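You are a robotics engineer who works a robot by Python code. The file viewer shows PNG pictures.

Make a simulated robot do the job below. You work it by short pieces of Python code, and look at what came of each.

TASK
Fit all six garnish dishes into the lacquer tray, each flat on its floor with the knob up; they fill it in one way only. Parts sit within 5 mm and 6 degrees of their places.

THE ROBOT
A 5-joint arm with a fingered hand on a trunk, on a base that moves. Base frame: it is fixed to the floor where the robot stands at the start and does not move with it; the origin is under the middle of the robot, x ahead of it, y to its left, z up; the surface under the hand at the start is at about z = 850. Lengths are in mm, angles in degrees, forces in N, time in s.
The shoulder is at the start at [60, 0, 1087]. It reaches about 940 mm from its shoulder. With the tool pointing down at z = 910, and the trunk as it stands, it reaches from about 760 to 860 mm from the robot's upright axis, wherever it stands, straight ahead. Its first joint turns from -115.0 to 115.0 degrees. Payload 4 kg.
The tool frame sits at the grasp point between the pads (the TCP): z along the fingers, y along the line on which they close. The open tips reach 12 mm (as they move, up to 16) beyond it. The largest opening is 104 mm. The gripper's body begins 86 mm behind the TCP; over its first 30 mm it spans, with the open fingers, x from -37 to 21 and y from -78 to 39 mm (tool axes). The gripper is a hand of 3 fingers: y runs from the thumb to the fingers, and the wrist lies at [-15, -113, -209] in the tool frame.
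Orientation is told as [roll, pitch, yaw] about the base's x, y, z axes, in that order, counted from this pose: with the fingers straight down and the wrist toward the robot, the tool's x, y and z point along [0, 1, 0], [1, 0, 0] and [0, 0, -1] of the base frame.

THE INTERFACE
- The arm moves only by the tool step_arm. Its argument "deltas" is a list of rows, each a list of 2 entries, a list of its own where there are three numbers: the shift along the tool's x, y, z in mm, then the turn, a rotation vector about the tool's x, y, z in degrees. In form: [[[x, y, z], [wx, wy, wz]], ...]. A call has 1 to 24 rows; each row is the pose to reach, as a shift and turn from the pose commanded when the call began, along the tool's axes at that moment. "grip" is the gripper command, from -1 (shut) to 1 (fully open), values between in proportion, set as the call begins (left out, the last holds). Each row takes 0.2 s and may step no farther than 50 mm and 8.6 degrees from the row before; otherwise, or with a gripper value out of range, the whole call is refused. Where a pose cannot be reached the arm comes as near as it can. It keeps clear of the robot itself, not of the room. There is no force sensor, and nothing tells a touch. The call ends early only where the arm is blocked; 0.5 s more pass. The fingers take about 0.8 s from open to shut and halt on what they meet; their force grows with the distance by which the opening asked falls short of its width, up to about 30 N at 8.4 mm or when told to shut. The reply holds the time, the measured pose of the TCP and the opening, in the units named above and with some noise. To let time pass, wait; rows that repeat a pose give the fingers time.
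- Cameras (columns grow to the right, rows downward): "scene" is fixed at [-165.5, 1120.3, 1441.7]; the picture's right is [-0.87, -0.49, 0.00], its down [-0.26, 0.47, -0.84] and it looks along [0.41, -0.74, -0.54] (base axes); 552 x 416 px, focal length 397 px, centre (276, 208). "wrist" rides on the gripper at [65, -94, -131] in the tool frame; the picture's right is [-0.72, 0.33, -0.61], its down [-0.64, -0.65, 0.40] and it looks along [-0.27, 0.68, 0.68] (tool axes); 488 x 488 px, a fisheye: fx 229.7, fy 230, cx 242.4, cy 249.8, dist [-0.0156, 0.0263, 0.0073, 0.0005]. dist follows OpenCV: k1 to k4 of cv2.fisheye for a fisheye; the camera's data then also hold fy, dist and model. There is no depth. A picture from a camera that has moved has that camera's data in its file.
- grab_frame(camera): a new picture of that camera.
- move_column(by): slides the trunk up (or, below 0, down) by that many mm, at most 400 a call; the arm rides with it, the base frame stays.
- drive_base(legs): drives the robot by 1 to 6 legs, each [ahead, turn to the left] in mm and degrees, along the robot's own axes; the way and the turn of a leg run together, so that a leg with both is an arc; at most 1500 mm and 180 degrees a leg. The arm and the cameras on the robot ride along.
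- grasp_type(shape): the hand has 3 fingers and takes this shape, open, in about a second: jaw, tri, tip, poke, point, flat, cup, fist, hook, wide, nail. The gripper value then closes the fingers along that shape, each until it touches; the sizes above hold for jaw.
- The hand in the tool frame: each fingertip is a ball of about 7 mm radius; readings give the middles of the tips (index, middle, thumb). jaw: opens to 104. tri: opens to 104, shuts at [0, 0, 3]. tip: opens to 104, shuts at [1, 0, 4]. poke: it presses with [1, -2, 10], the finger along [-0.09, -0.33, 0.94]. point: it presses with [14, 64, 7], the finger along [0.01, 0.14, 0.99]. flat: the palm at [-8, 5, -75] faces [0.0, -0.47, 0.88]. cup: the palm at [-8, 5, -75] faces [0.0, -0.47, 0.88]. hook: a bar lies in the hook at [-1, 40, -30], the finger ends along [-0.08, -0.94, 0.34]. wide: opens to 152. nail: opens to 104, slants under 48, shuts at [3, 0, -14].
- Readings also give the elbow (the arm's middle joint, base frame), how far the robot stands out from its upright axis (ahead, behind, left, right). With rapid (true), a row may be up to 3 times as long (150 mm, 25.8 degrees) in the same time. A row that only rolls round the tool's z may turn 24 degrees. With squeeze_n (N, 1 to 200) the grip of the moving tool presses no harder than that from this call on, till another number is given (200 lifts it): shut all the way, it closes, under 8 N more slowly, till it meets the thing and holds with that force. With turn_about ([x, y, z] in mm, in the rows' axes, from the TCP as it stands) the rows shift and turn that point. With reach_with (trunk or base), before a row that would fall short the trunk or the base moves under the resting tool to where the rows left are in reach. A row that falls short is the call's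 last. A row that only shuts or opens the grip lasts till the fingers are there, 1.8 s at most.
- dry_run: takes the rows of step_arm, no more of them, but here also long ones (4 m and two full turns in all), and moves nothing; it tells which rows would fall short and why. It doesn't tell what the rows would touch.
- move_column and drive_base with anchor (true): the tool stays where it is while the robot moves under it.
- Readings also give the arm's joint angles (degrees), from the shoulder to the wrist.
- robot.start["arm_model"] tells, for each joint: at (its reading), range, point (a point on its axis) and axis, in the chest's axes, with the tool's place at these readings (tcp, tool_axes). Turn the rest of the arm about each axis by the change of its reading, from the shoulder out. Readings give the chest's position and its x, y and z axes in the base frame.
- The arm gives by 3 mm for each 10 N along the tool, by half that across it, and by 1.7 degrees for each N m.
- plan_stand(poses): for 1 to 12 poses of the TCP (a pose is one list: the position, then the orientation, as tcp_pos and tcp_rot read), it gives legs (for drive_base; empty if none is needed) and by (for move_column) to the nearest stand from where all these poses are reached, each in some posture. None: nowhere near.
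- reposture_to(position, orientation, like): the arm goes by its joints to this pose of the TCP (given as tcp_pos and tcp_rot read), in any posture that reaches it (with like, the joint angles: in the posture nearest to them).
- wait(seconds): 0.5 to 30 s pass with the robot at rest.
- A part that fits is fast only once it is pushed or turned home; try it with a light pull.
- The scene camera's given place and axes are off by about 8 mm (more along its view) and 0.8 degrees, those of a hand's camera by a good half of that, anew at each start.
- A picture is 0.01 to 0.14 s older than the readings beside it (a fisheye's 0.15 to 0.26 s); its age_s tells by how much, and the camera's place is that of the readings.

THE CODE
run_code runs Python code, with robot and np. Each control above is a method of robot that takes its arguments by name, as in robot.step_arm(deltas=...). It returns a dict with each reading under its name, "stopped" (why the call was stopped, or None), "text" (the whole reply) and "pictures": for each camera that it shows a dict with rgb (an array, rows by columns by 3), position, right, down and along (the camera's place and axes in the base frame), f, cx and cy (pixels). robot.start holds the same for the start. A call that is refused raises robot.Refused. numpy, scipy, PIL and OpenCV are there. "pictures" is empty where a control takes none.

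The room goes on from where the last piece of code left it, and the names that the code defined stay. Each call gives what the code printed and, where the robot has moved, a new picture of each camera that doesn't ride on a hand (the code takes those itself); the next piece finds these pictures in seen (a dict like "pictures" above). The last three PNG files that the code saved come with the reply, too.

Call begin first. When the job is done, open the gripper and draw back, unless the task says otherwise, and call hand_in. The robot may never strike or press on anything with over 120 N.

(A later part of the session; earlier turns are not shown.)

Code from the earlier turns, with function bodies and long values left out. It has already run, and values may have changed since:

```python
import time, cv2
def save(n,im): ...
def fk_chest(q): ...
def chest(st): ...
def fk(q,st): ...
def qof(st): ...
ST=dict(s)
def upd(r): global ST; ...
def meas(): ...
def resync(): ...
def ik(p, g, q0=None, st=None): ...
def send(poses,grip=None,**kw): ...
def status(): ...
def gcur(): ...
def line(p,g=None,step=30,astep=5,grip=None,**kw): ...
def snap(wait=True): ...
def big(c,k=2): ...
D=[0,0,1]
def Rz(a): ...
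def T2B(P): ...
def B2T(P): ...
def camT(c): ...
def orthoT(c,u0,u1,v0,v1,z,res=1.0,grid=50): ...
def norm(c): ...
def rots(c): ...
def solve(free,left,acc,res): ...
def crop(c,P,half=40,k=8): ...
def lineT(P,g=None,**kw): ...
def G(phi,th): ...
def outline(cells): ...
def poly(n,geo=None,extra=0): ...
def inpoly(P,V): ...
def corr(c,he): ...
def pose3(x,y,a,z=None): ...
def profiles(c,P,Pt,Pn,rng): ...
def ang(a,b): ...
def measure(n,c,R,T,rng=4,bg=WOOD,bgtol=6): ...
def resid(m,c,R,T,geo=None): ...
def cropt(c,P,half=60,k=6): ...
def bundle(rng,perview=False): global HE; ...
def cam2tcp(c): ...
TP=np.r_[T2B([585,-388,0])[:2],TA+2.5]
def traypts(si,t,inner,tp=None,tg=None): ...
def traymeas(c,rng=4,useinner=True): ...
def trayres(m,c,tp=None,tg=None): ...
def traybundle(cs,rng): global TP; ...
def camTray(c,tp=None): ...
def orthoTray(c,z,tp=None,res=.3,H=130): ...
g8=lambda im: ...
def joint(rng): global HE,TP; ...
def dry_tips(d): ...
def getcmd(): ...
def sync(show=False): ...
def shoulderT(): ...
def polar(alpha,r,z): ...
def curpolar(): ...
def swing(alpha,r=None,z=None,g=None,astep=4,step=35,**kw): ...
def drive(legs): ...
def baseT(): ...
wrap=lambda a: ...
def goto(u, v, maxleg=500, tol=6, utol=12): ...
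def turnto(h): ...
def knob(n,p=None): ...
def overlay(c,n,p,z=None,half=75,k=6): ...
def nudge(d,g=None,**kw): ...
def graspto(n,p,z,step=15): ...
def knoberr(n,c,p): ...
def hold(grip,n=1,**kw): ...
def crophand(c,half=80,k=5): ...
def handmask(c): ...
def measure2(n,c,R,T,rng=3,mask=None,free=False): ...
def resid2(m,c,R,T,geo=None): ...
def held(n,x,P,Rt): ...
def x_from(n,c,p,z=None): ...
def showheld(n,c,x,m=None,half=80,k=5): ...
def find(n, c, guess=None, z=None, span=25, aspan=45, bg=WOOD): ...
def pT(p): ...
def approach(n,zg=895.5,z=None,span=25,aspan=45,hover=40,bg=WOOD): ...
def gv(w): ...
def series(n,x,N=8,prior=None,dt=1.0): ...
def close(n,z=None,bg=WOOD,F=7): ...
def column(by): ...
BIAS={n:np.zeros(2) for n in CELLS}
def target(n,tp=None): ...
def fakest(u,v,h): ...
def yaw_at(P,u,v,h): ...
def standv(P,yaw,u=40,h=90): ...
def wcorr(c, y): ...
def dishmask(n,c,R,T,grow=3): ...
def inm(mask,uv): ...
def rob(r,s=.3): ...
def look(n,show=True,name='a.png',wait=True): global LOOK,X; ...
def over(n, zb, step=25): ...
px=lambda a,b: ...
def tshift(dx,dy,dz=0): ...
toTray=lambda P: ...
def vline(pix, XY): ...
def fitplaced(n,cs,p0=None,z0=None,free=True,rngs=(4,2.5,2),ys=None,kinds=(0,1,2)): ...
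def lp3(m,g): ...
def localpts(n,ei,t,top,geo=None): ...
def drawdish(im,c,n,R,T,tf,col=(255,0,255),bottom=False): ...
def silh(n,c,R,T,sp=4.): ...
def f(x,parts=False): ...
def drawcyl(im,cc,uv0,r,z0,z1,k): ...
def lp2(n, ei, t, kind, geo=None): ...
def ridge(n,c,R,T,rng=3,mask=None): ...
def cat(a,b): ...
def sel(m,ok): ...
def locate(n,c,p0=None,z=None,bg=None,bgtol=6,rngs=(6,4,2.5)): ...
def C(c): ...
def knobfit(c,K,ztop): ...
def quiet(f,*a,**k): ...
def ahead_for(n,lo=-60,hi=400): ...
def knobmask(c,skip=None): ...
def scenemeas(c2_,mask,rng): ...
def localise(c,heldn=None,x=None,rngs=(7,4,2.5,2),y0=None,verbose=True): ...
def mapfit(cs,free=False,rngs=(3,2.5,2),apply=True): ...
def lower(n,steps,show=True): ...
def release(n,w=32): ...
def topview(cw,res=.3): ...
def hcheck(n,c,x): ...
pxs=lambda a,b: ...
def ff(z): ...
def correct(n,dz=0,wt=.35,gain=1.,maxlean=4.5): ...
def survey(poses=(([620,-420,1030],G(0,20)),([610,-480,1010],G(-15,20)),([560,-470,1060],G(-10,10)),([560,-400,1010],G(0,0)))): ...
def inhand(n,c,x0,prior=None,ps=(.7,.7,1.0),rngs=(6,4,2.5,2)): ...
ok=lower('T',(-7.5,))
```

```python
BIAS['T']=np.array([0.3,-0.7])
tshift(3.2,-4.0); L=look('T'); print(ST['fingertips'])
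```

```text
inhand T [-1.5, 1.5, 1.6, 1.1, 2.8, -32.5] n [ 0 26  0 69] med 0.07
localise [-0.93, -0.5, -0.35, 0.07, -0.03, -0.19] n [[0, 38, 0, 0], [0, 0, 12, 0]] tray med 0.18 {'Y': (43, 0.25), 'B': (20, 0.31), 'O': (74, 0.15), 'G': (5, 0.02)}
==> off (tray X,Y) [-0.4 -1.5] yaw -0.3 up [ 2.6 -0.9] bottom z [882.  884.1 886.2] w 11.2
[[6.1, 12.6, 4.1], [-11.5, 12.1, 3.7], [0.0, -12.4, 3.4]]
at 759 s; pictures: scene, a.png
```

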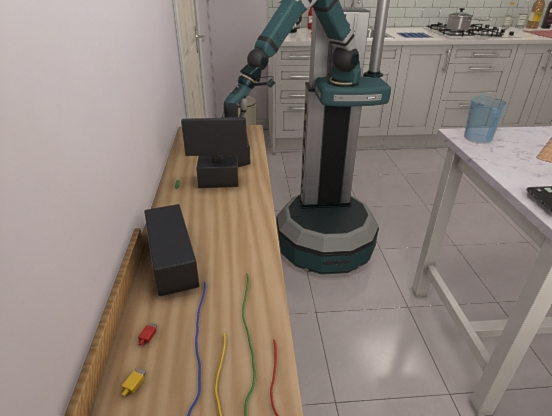

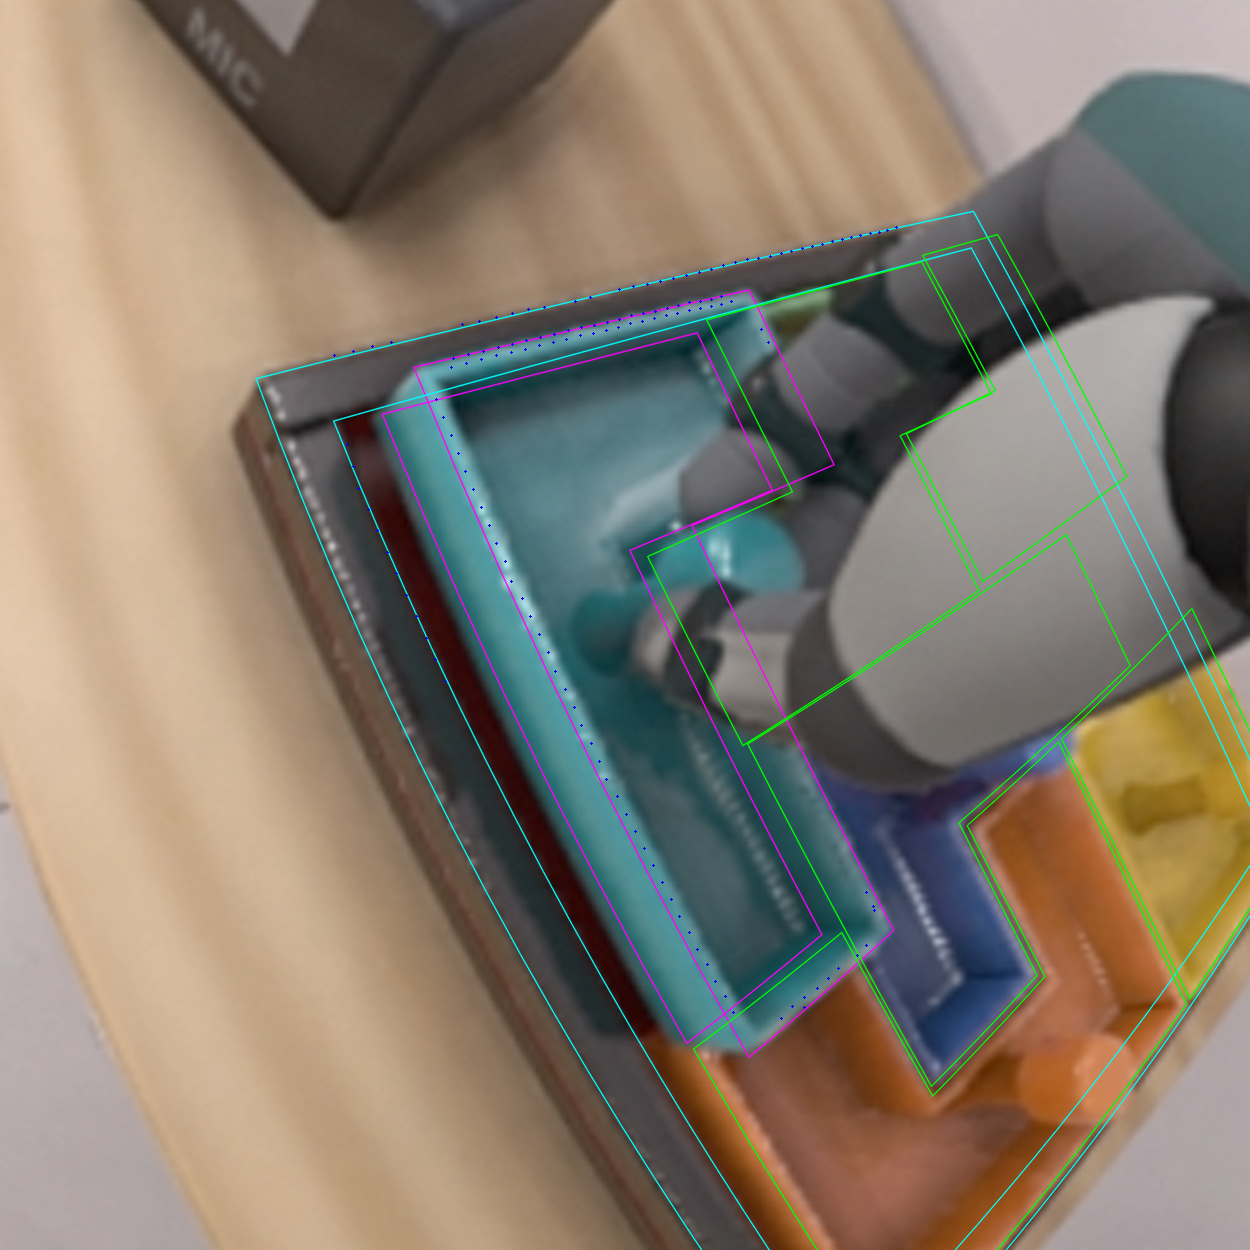

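```python
tshift(0.2,1.2); L=look('T',show=False)
ok=lower('T',(-4,-4)); L=LOOK; print(ok,ST['fingertips'])
```

```text
inhand T [-1.4, 1.5, 1.5, 1.0, 2.8, -32.5] n [ 0 25  0 70] med 0.09
localise [-0.84, -1.8, -0.62, -0.0, -0.01, -0.23] n [[0, 18, 0, 0], [0, 0, 5, 0]] tray med 0.12 {'Y': (42, 0.15), 'B': (12, 0.17), 'O': (62, 0.14), 'G': (4, 0.04)}
==> off (tray X,Y) [ 0.  -0.2] yaw -0.3 up [ 2.5 -0.8] bottom z [882.6 884.6 886.5] w 11.2
inhand T [-1.4, 1.1, 2.0, -0.2, 2.7, -31.9] n [ 0 29  0 72] med 0.08
localise [-0.62, -0.05, 0.1, 0.07, -0.06, -0.16] n [[0, 43, 0, 0], [0, 0, 10, 0]] tray med 0.13 {'Y': (43, 0.32), 'B': (16, 0.36), 'O': (76, 0.13), 'G': (6, 0.03)}
==> off (tray X,Y) [-0.1 -0.9] yaw 0.5 up [1.9 0.1] bottom z [878.6 880.3 881.4] w 10.3
   went -4.3 of -4
inhand T [-1.4, 1.1, 2.0, -0.2, 2.7, -31.9] n [ 0 25  0 68] med 0.08
localise [-1.39, -1.22, 0.01, 0.03, -0.1, -0.08] n [[0, 42, 0, 0], [0, 0, 0, 0]] tray med 0.13 {'Y': (40, 0.42), 'B': (19, 0.43), 'O': (79, 0.13), 'G': (6, 0.02)}
==> off (tray X,Y) [-0.8 -0.9] yaw 0.5 up [1.9 0.2] bottom z [874.  875.7 876.9] w 10.3
   went -4.6 of -4
True [[5.7, 12.3, 4.2], [-11.5, 12.1, 3.7], [0.2, -13.3, 2.6]]
at 762 s; pictures: scene, a.png
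```

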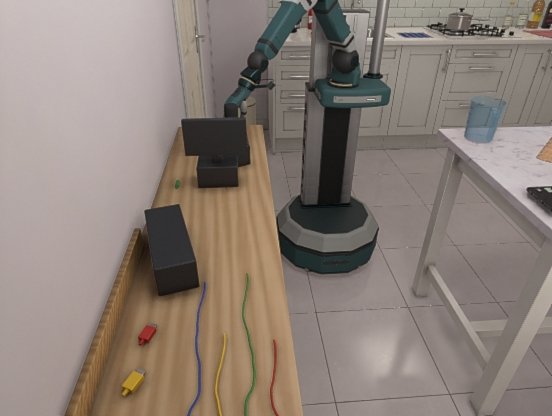

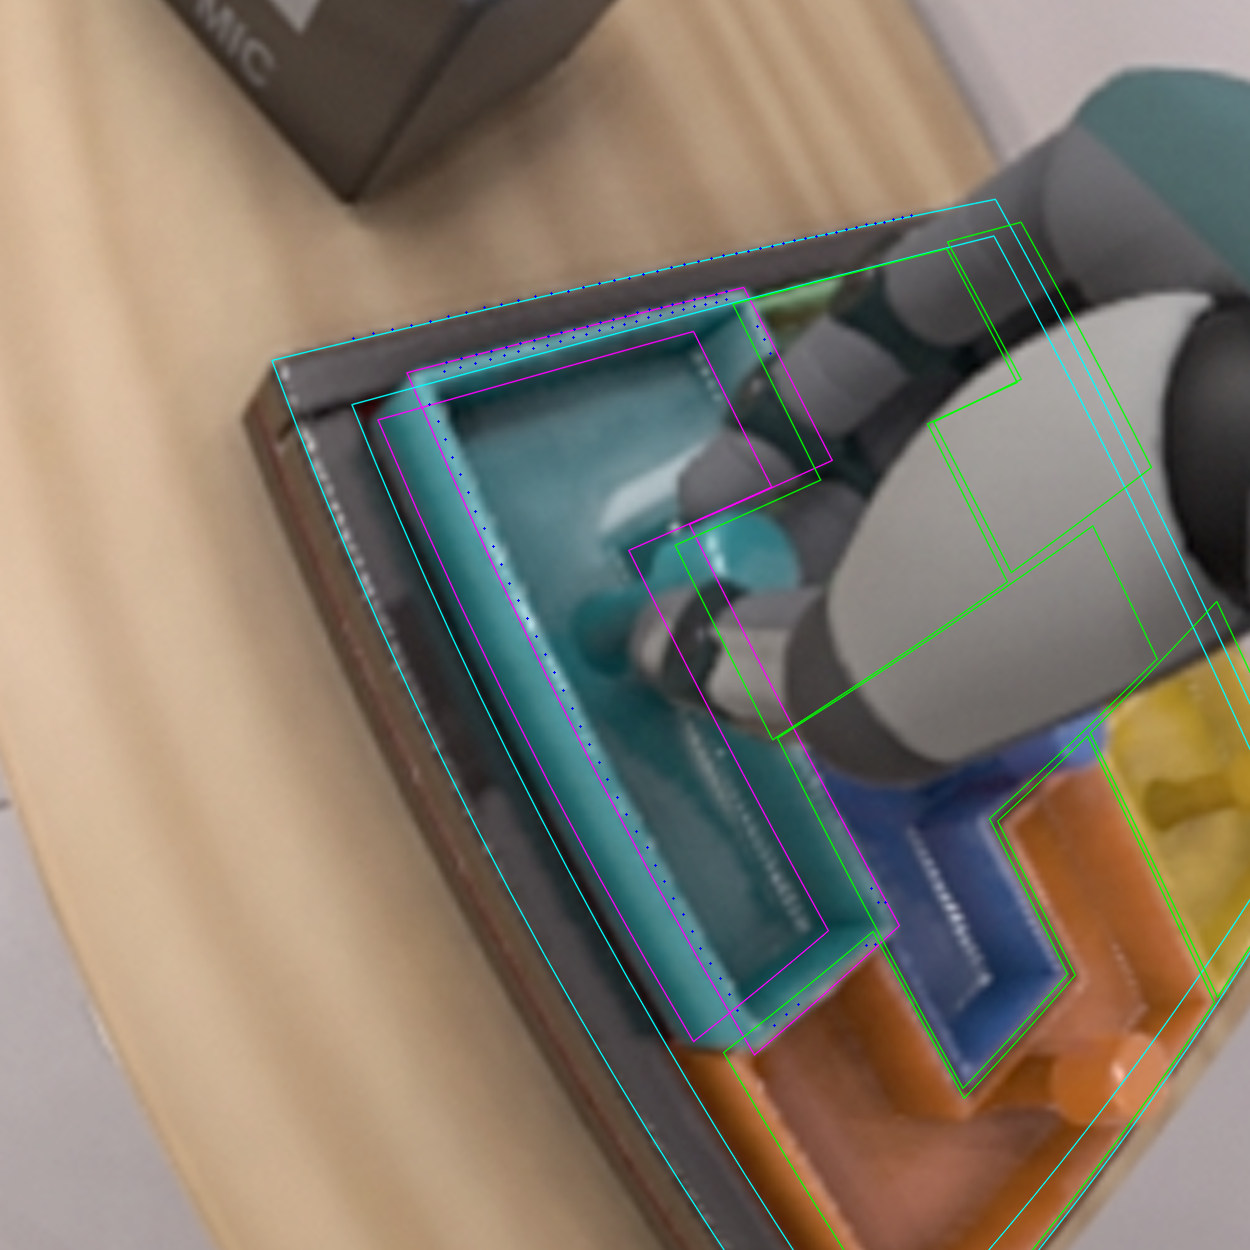

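```python
ok=lower('T',(-4,-2.5,-2)); L=LOOK; print(ok,ST['fingertips'])
```

```text
inhand T [-1.4, 1.2, 2.1, -0.6, 2.3, -32.0] n [ 0 24  0 71] med 0.08
localise [-0.9, -0.69, -0.25, 0.03, -0.06, -0.14] n [[0, 41, 0, 0], [0, 0, 0, 0]] tray med 0.1 {'Y': (39, 0.25), 'B': (25, 0.45), 'O': (82, 0.15), 'G': (6, 0.07)}
==> off (tray X,Y) [-0.2 -0.7] yaw 0.4 up [1.3 0.3] bottom z [870.5 871.9 873. ] w 10.3
   went -3.8 of -4
inhand T [-1.3, 0.9, 2.0, 0.1, 0.9, -32.3] n [ 0 24  0 70] med 0.08
localise [-1.48, -1.39, 0.54, 0.0, -0.1, 0.03] n [[0, 40, 0, 0], [0, 0, 0, 0]] tray med 0.13 {'Y': (39, 0.24), 'B': (27, 0.38), 'O': (80, 0.11), 'G': (6, 0.07)}
==> off (tray X,Y) [0.2 0.2] yaw 0.1 up [ 0.5 -1.1] bottom z [868.6 869.9 871.1] w 10.5
   went -2.0 of -2.5
inhand T [-1.4, 0.8, 1.8, -0.8, 0.9, -32.1] n [ 0 26  0 72] med 0.09
localise [-1.85, -1.69, -0.12, 0.0, -0.05, -0.01] n [[0, 39, 0, 0], [0, 0, 0, 0]] tray med 0.16 {'Y': (38, 0.29), 'B': (18, 0.35), 'O': (78, 0.14), 'G': (6, 0.12)}
==> off (tray X,Y) [ 0.4 -0.3] yaw 0.4 up [ 0.  -0.3] bottom z [867.9 868.2 868.5] w 10.6
   went -1.7 of -2
True [[6.6, 12.3, 2.9], [-11.3, 10.9, 3.1], [0.2, -13.3, 2.6]]
at 766 s; pictures: scene, a.png
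```

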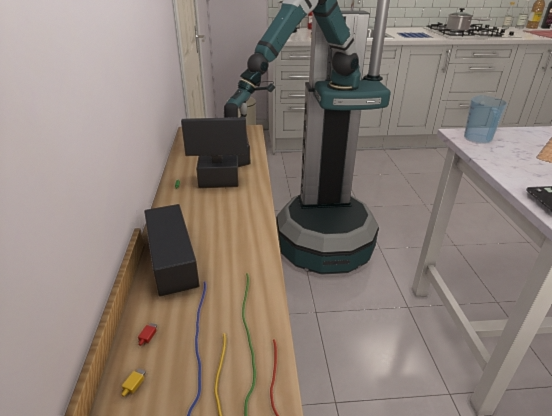

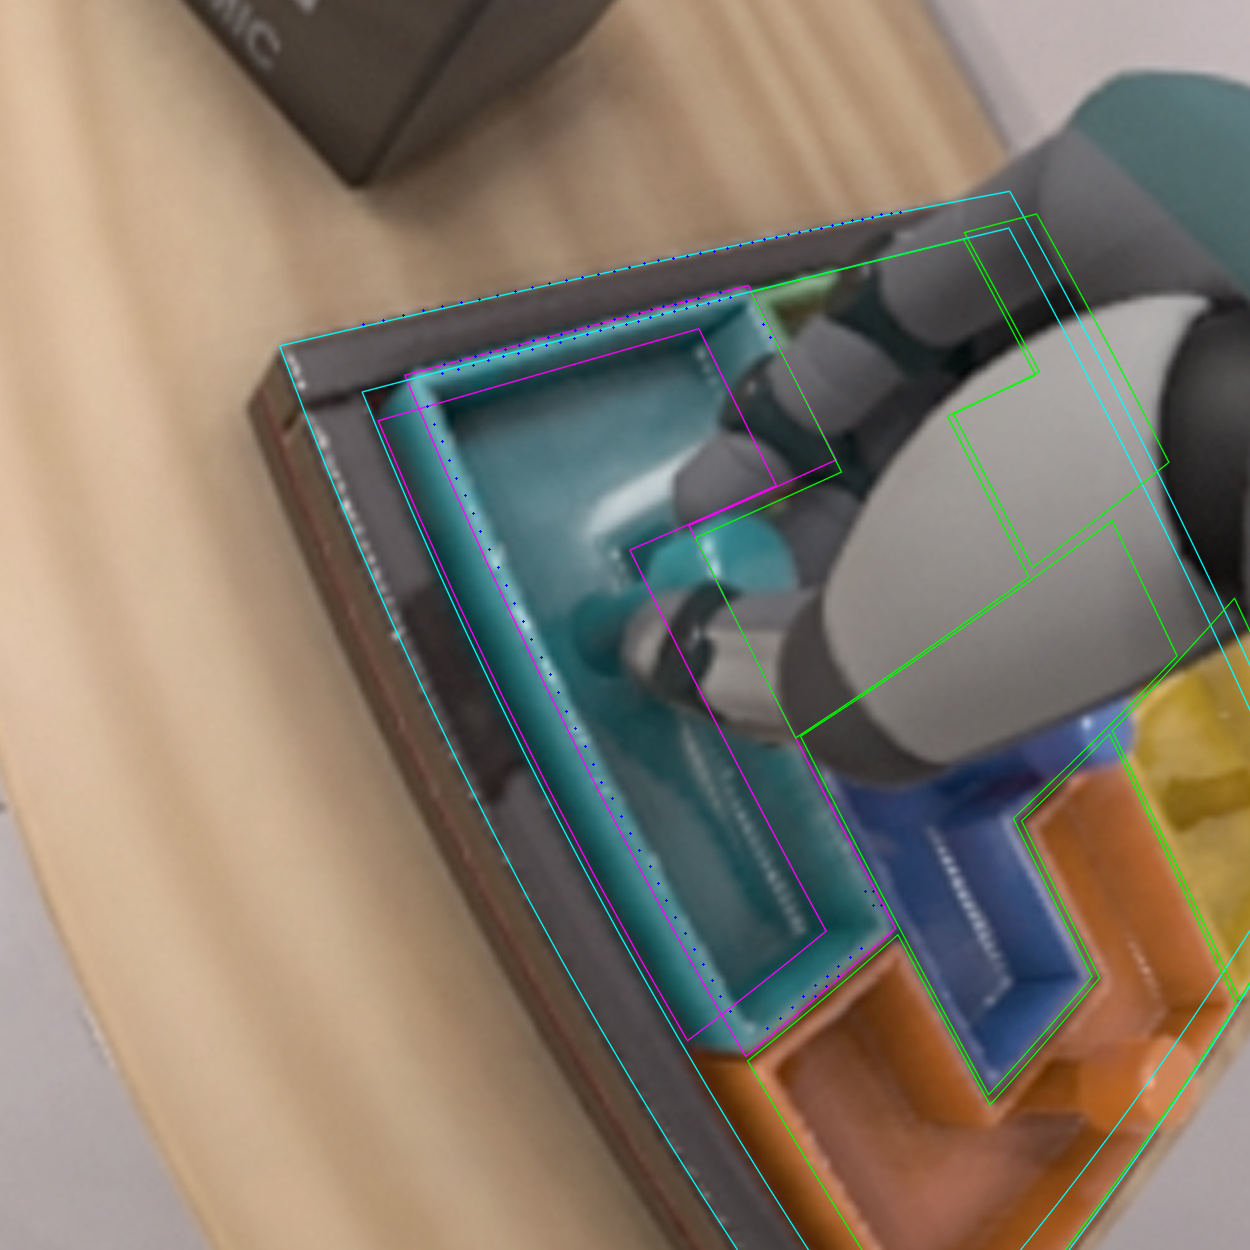

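```python
ok=lower('T',(-1.2,),show=False); L=LOOK
TV2=[release('T',30)]; column(1087.5-ST['chest position'][2]); nudge([0,0,60])
c=snap(); save('a.png',cv2.resize(c['rgb'],None,fx=2,fy=2,interpolation=cv2.INTER_CUBIC))
print(ST['tcp_pos'],ST['grip_width'])
```

```text
inhand T [-1.4, 0.9, 1.6, -0.9, 0.8, -32.1] n [ 0 26  0 72] med 0.08
localise [-1.93, -1.54, -0.07, 0.01, -0.05, -0.05] n [[0, 39, 0, 0], [0, 0, 0, 0]] tray med 0.1 {'Y': (37, 0.22), 'B': (23, 0.33), 'O': (79, 0.11), 'G': (6, 0.17)}
==> off (tray X,Y) [ 0.4 -0.2] yaw 0.3 up [-0.1 -0.3] bottom z [868.  868.4 868.6] w 10.7
   went 0.1 of -1.2
[610.3, -3.6, 1054.6] 30.7
at 773 s; pictures: scene, a.png
```

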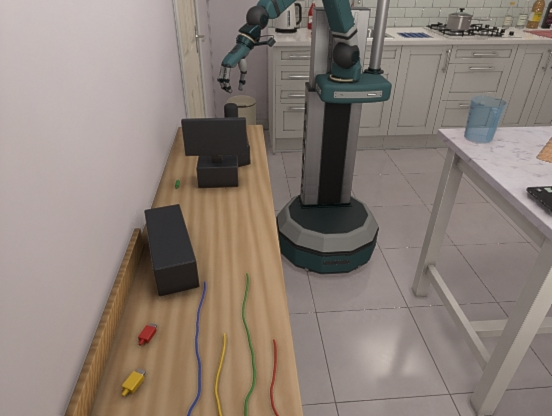

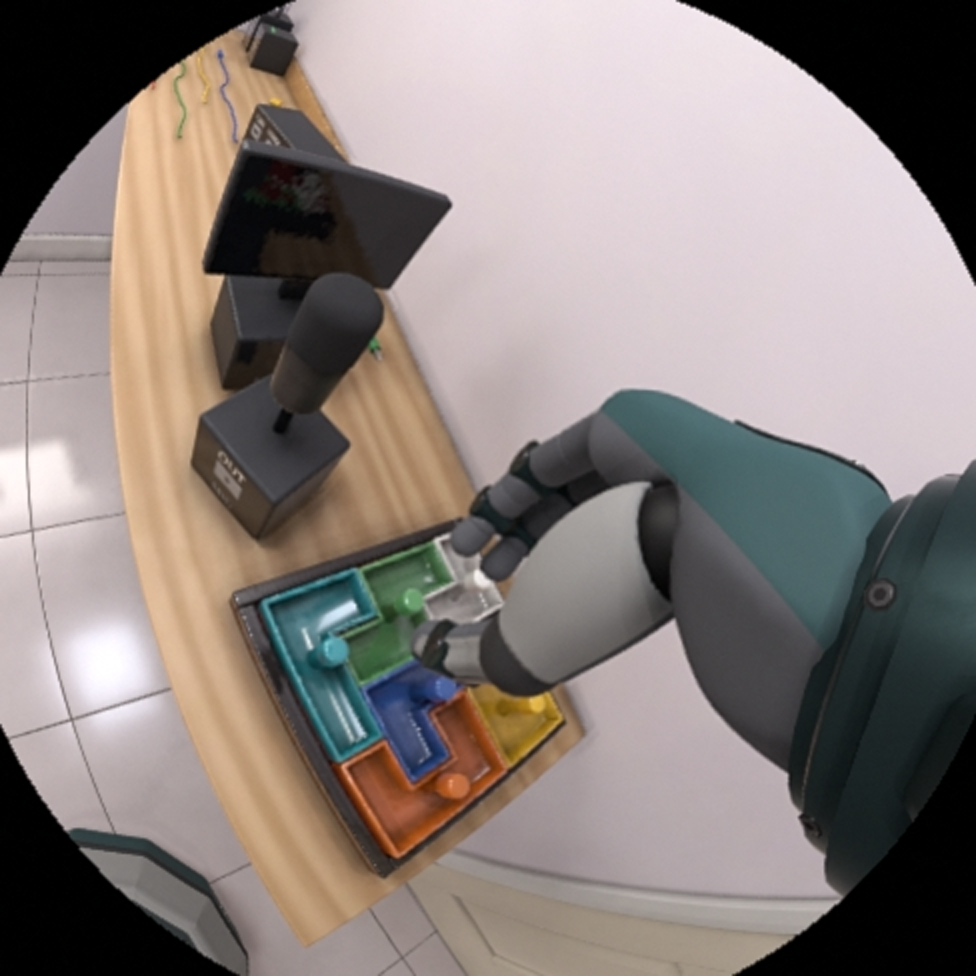

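```python
poses=(([620,-420,1030],G(0,20)),([610,-480,1010],G(-15,20)),([560,-470,1060],G(-10,10)),([560,-400,1010],G(0,0)))
for P,g in poses+(([560,-440,1120],D),):
    q,R,e=ik(T2B(P),g,qof(ST)); print(P,np.round(q,1),round(e,2))
```

```text
[620, -420, 1030] [65.  43.5 59.1 60.5 -0. ] 0.0
[610, -480, 1010] [71.5 31.2 84.8 42.1 40.7] 0.0
[560, -470, 1060] [68.1 19.3 95.3 36.8 20.9] 0.0
[560, -400, 1010] [60.9 24.4 98.1 20.4 -0. ] 0.0
[560, -440, 1120] [64.3 15.2 92.8 35.   0. ] 0.0
at 773 s; pictures: none, as the robot has not moved
```

```python
V=survey()
lineT([560,-440,1120],D)
mapfit(V,True)
cw=mapfit(V)
save('a.png',np.hstack([topview(cw[2]),topview(cw[3])]))
save('b.png',np.vstack([np.hstack([cv2.resize(v['rgb'],None,fx=1.5,fy=1.5,interpolation=cv2.INTER_CUBIC) for v in V[i:i+2]]) for i in (0,2)]))
```

```text
Y off [ 1.5 -1.6] yaw -0.1 dz -2.1 tilt -0.6 0.7 n [65, 92, 79, 40]
W off [1.8 0.7] yaw 0.6 dz -2.6 tilt 0.1 0.1 n [84, 84, 80, 76]
B off [ 1.2 -0.6] yaw -0.6 dz -2.3 tilt -0.2 0.3 n [101, 88, 87, 100]
O off [ 1.  -1.4] yaw -0.2 dz -1.8 tilt -0.3 0.2 n [126, 114, 110, 114]
G off [ 0.3 -0.9] yaw 0.5 dz -2.9 tilt 1.1 0.6 n [64, 46, 41, 57]
T off [ 2.2 -0.1] yaw -0.2 dz -1.7 tilt -0.4 -2.4 n [80, 89, 96, 91]
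med 0.11
Y off [ 1.3 -1.4] yaw 0.1  n [65, 92, 78, 42]
W off [1.1 0.1] yaw 0.6  n [84, 84, 82, 76]
B off [ 1.1 -0.7] yaw -0.6  n [101, 91, 91, 100]
O off [ 1.  -1.2] yaw -0.3  n [127, 114, 114, 116]
G off [ 0.  -1.8] yaw 0.3  n [63, 47, 46, 59]
T off [ 1.7 -0.1] yaw -0.2  n [84, 89, 98, 92]
med 0.16
at 785 s; pictures: scene, a.png, b.png
```

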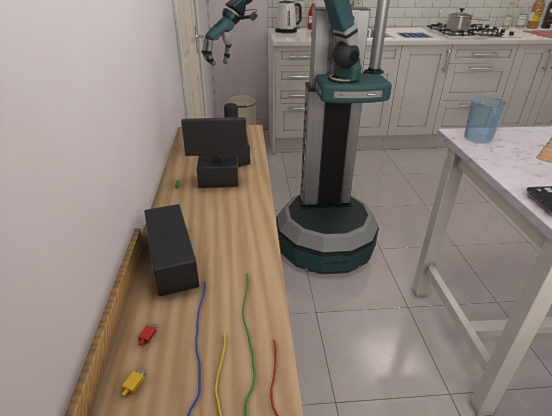

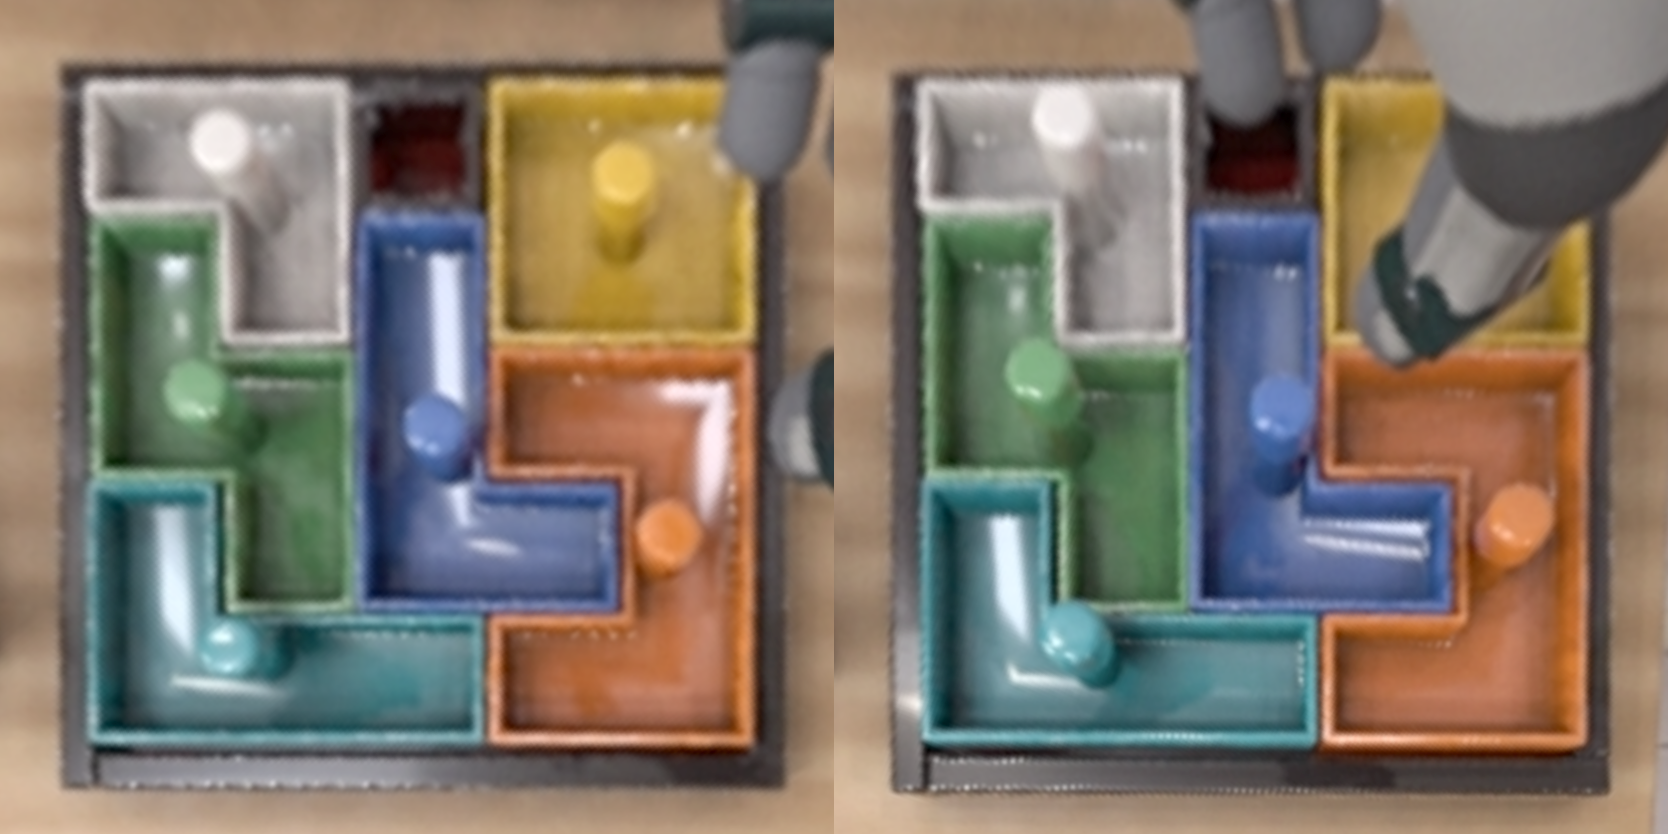

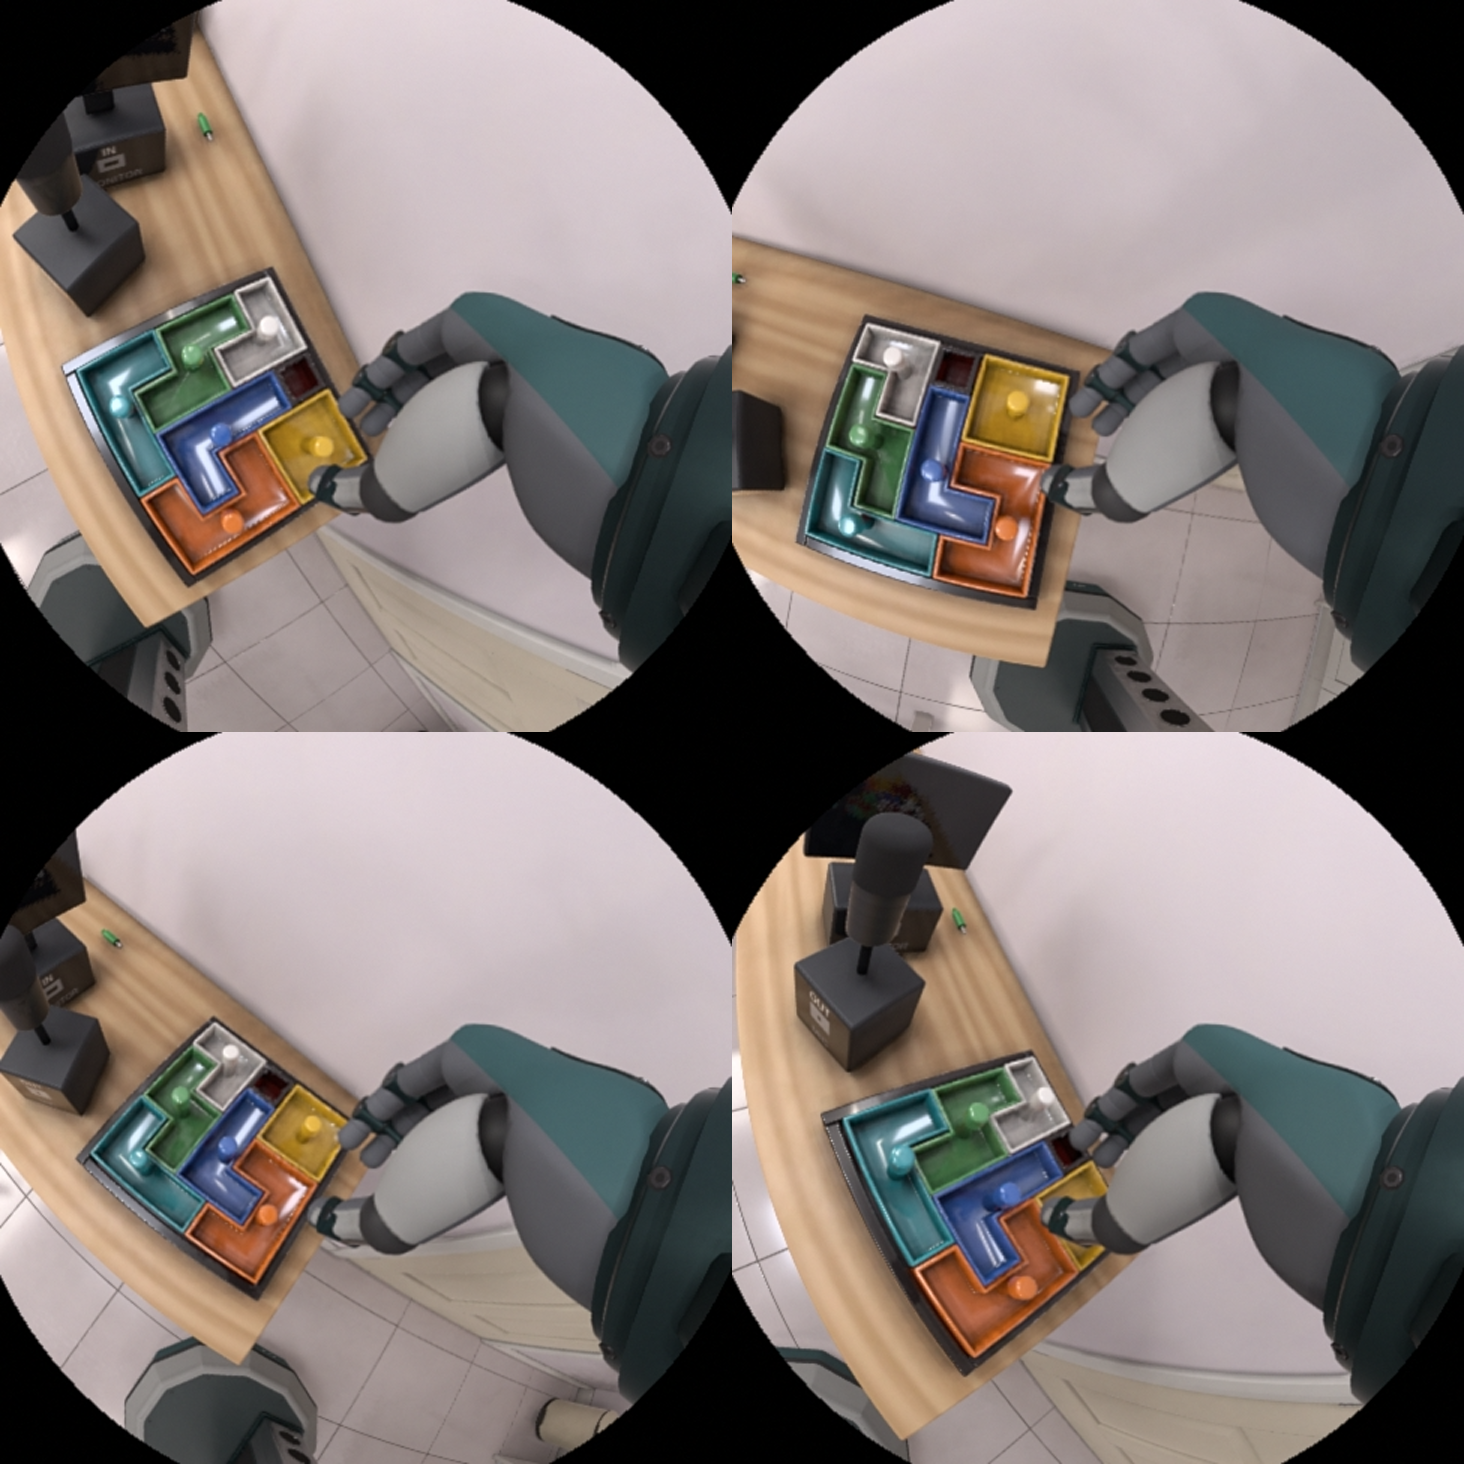

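```python
mapfit(V+TV2+[c],True);
```

```text
Y off [ 1.7 -1.5] yaw 0.0 dz -2.5 tilt -0.2 0.6 n [65, 92, 79, 40, 44, 39]
W off [1.7 0.5] yaw 0.6 dz -2.5 tilt 0.0 0.2 n [84, 84, 82, 75, 0, 26]
B off [ 1.1 -0.6] yaw -0.5 dz -2.1 tilt 0.2 0.9 n [103, 88, 89, 100, 37, 51]
O off [ 1.2 -1.2] yaw -0.1 dz -1.3 tilt 0.6 -0.3 n [127, 113, 110, 114, 92, 109]
G off [ 0.3 -1.3] yaw 0.6 dz -2.3 tilt 0.5 0.5 n [64, 48, 42, 58, 26, 34]
T off [ 2.  -0.2] yaw -0.2 dz -1.5 tilt -0.3 -1.6 n [82, 89, 96, 91, 92, 99]
med 0.12
at 785 s; pictures: none, as the robot has not moved
```

```python
ps2=(([560,-420,965],G(0,25)),([545,-430,965],G(-10,40)))
for P,g in ps2:
    q,R,e=ik(T2B(P),g,qof(ST)); p=T2B(P); print(np.round(q,1),round(e,2),'cam z',(p+R@[65,-94,-131])[2],'wrist z',(p+R@[-15,-113,-209])[2],'body',(p+R@[0,-78,-86])[2])
```

```text
[62.6 39.9 75.6 52.5 -0. ] 0.0 cam z 1123.4485634730295 wrist z 1202.1742151958324 body 1075.9052684652274
[ 64.   30.1  93.6  48.  111.2] 0.0 cam z 1133.0303524734436 wrist z 1193.6343967527037 body 1079.9722169518232
at 785 s; pictures: none, as the robot has not moved
```

```python
for P,g in (([560,-420,965],G(0,-20)),([560,-420,965],G(0,-35)),([560,-420,965],G(0,-45)),([580,-380,965],G(0,-40))):
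    q,R,e=ik(T2B(P),g,qof(ST)); p=T2B(P); print(np.round(q,1),round(e,2),'cam',np.round(p+R@[65,-94,-131]),'wrist',np.round(p+R@[-15,-113,-209]),'body z',(p+R@[0,-78,-86])[2].round())
print(robot.start['arm_model'])
```

```text
[ 62.6  24.  118.2 -19.2   0. ] 0.0 cam [ 578. -126. 1056.] wrist [ 626. -204. 1123.] body z 1019.0
[ 62.6  27.3 125.5 -44.8   0. ] 0.0 cam [ 569. -143. 1018.] wrist [ 610. -235. 1071.] body z 991.0
[ 62.6  32.1 127.8 -61.9   0. ] 0.0 cam [ 565. -149.  991.] wrist [ 602. -248. 1033.] body z 971.0
[ 60.2  33.  119.5 -49.5   0. ] 0.0 cam [ 566. -108. 1005.] wrist [ 608. -201. 1052.] body z 981.0
{'at': [-0.23, -4.48, 0.0, 113.23, 0.0, 34.25, 0.19], 'range': [[-112.0, 112.0], [-18.0, 155.0], [0.0, 0.0], [2.0, 147.0], [0.0, 0.0], [-115.0, 115.0], [-172.0, 172.0]], 'point': [[60.0, -0.1, -99.9], [60.0, -0.1, 0.1], [52.0, -0.1, 101.6], [70.7, -0.1, 341.3], [190.2, 0.4, 340.2], [418.6, 1.3, 262.7], [460.7, 1.5, 206.8]], 'axis': [[0.0, 0.0001, -1.0], [-0.004, 1.0, 0.0001], [0.0, 0.0, 0.0], [-0.004, 1.0, 0.0001], [0.0, 0.0, 0.0], [-0.004, 1.0, 0.0001], [0.6018, 0.0025, -0.7986]], 'slides': [False, False, False, False, False, False, False], 'tcp': [532.0, 17.0, 53.5], 'tool_axes': [[-0.0014, 1.0, 0.0021], [1.0, 0.0014, 0.0], [0.0, 0.0021, -1.0]]}
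at 785 s; pictures: none, as the robot has not moved
```

```python
lineT([560,-430,1040],G(0,-35)); lineT([560,-420,965],G(0,-38)); va=snap()
lineT([600,-370,965],G(0,-42)); vb=snap()
lineT([560,-430,1040],G(0,-35)); lineT([560,-440,1120],D)
ims=[]
for v in (va,vb):
    im,tf=cropt(C(v),np.r_[TP[:2],880]+Rz(TP[2])@[-40,10,0],110,6); ims.append((255*(im/255.)**.8).astype(np.uint8))
save('a.png',ims[0]); save('b.png',ims[1])
mapfit(V+[va,vb],True);
```

```text
Y off [ 1.5 -1.6] yaw 0.0 dz -1.4 tilt -0.3 0.7 n [65, 92, 77, 39, 49, 58]
W off [1.4 0.4] yaw 0.7 dz -1.3 tilt 0.1 0.3 n [84, 84, 82, 75, 65, 66]
B off [ 1.2 -0.7] yaw -0.5 dz -1.2 tilt -0.1 0.3 n [100, 89, 90, 100, 92, 83]
O off [ 1.  -1.4] yaw -0.2 dz -0.7 tilt -0.1 0.2 n [126, 113, 112, 115, 120, 48]
G off [ 0.  -1.5] yaw 0.5 dz -0.9 tilt -0.2 0.8 n [65, 48, 45, 59, 35, 53]
T off [ 1.6 -0.1] yaw -0.1 dz -0.8 tilt 0.1 -0.1 n [85, 89, 99, 91, 87, 49]
med 0.14
at 793 s; pictures: scene, a.png, b.png
```

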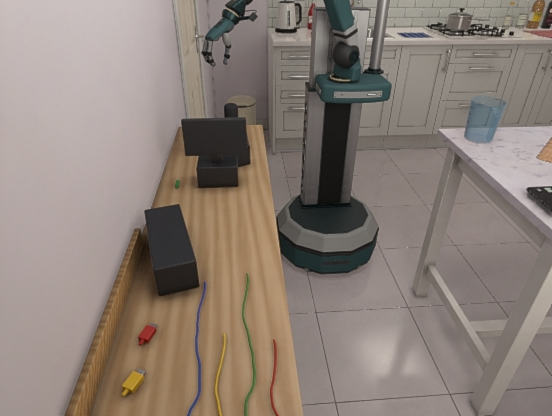

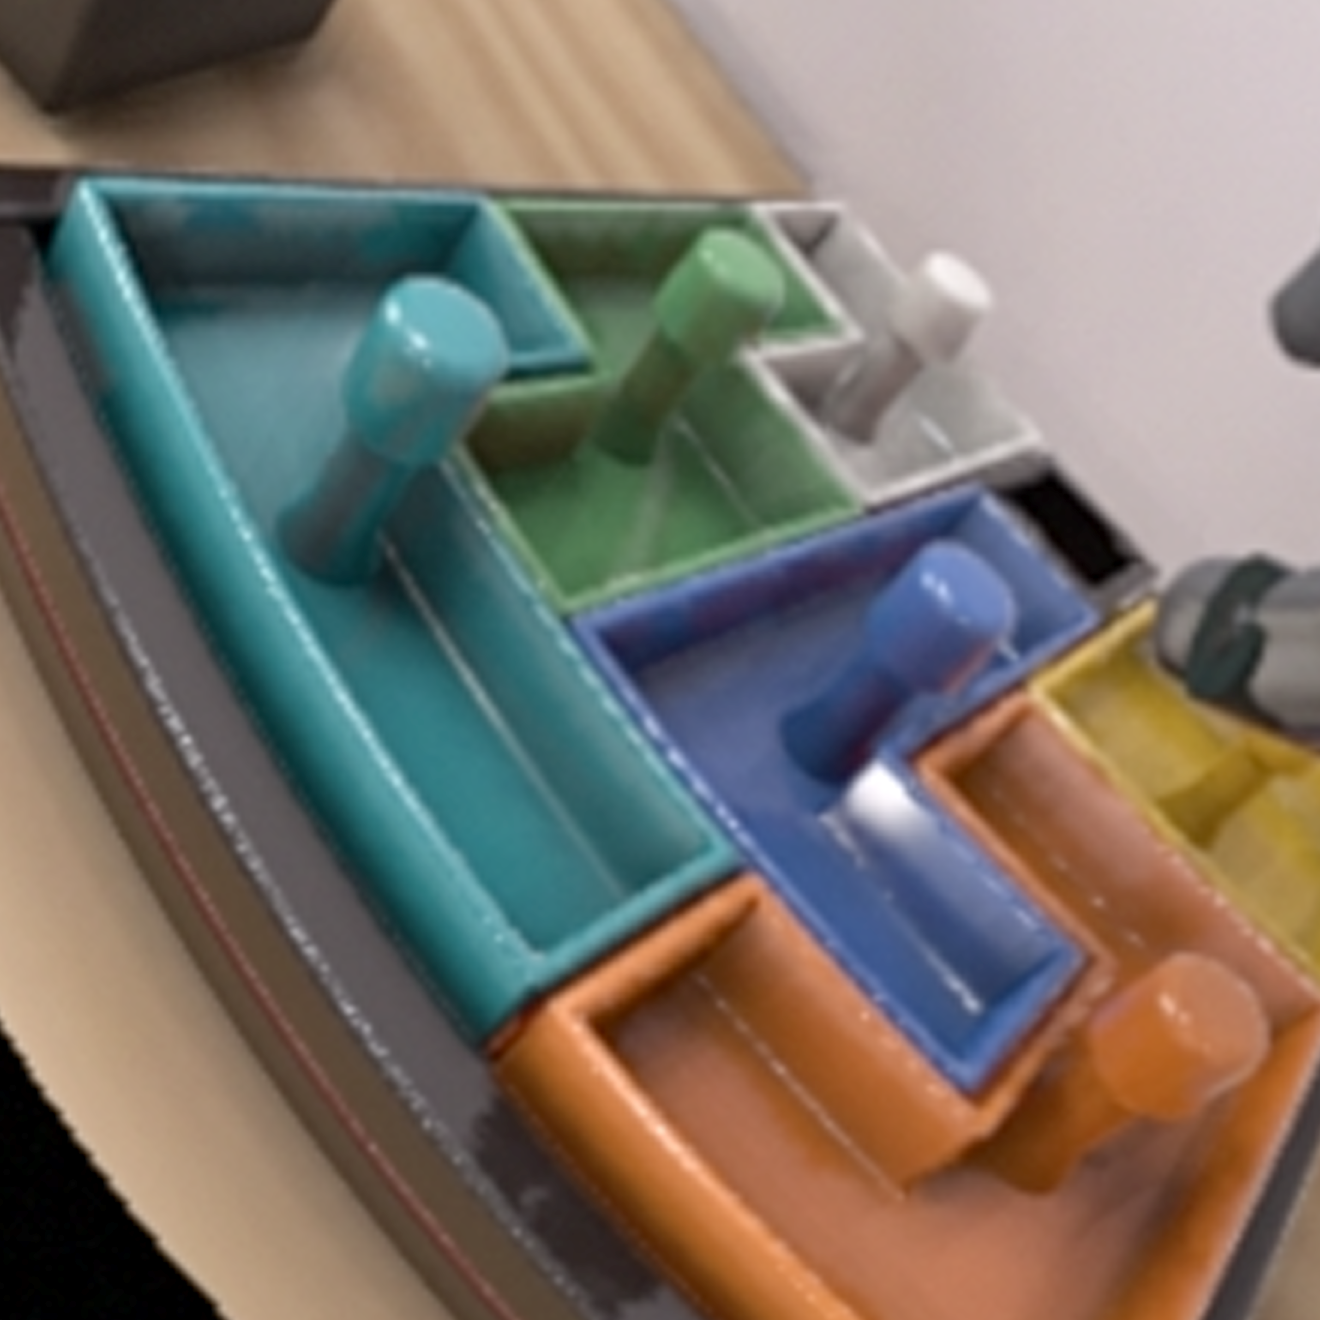

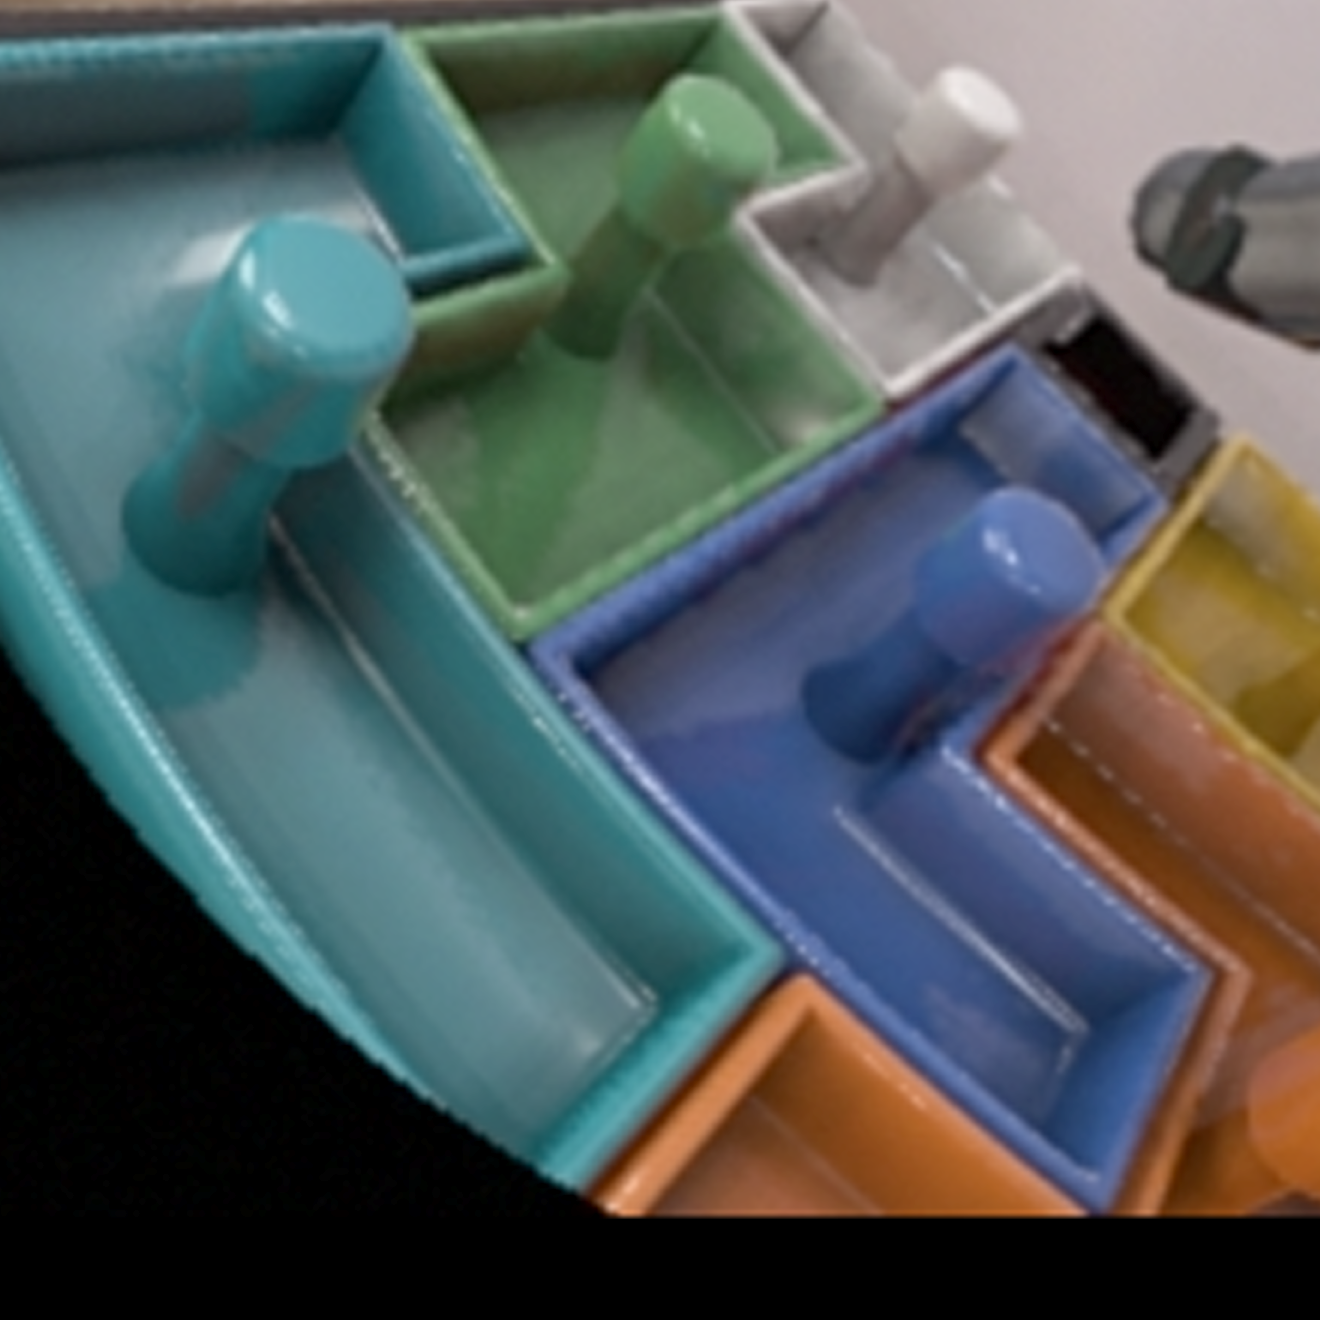

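```python
lineT([520,-430,1150],D); swing(15,430,1160,D,grip=1); upd(robot.wait(seconds=1.5))
c=snap(); save('a.png',cv2.resize(c['rgb'],None,fx=2,fy=2,interpolation=cv2.INTER_CUBIC))
s0=robot.start['pictures']['scene']['rgb']; s1=robot.grab_frame(camera='scene')['pictures']['scene']['rgb']
save('b.png',cv2.resize(np.hstack([s0,s1]),None,fx=1.5,fy=1.5,interpolation=cv2.INTER_CUBIC))
print(ST['text'])
```

```text
clock: 798.8
tcp_pos: [709.1, -249.4, 1158.3]
tcp_rot: [-0.1, 0.2, 46.6]
grip_width: 96.3
shape: jaw
fingertips: [[5.6, 57.7, 3.1], [-11.3, 58.2, 3.1], [0.3, -58.8, 2.3]]
joint angles: [77.2, -12.1, 0.0, 117.4, 0.0, 37.9, -0.1]
elbow: [399.1, -597.8, 1426.6]
trunk travel left (down, up): [-599.0, 391.0]
robot x, y, heading: [453.5, -623.7, 123.8]
stands out: [286.0, 286.0, 326.0, 495.0]
chest position: [457.5, -621.5, 1085.3]
chest axes: [[-0.5553, 0.8317, 0.0], [-0.8317, -0.5553, 0.0], [0.0, 0.0, 1.0]]
at 801 s; pictures: scene, a.png, b.png
```

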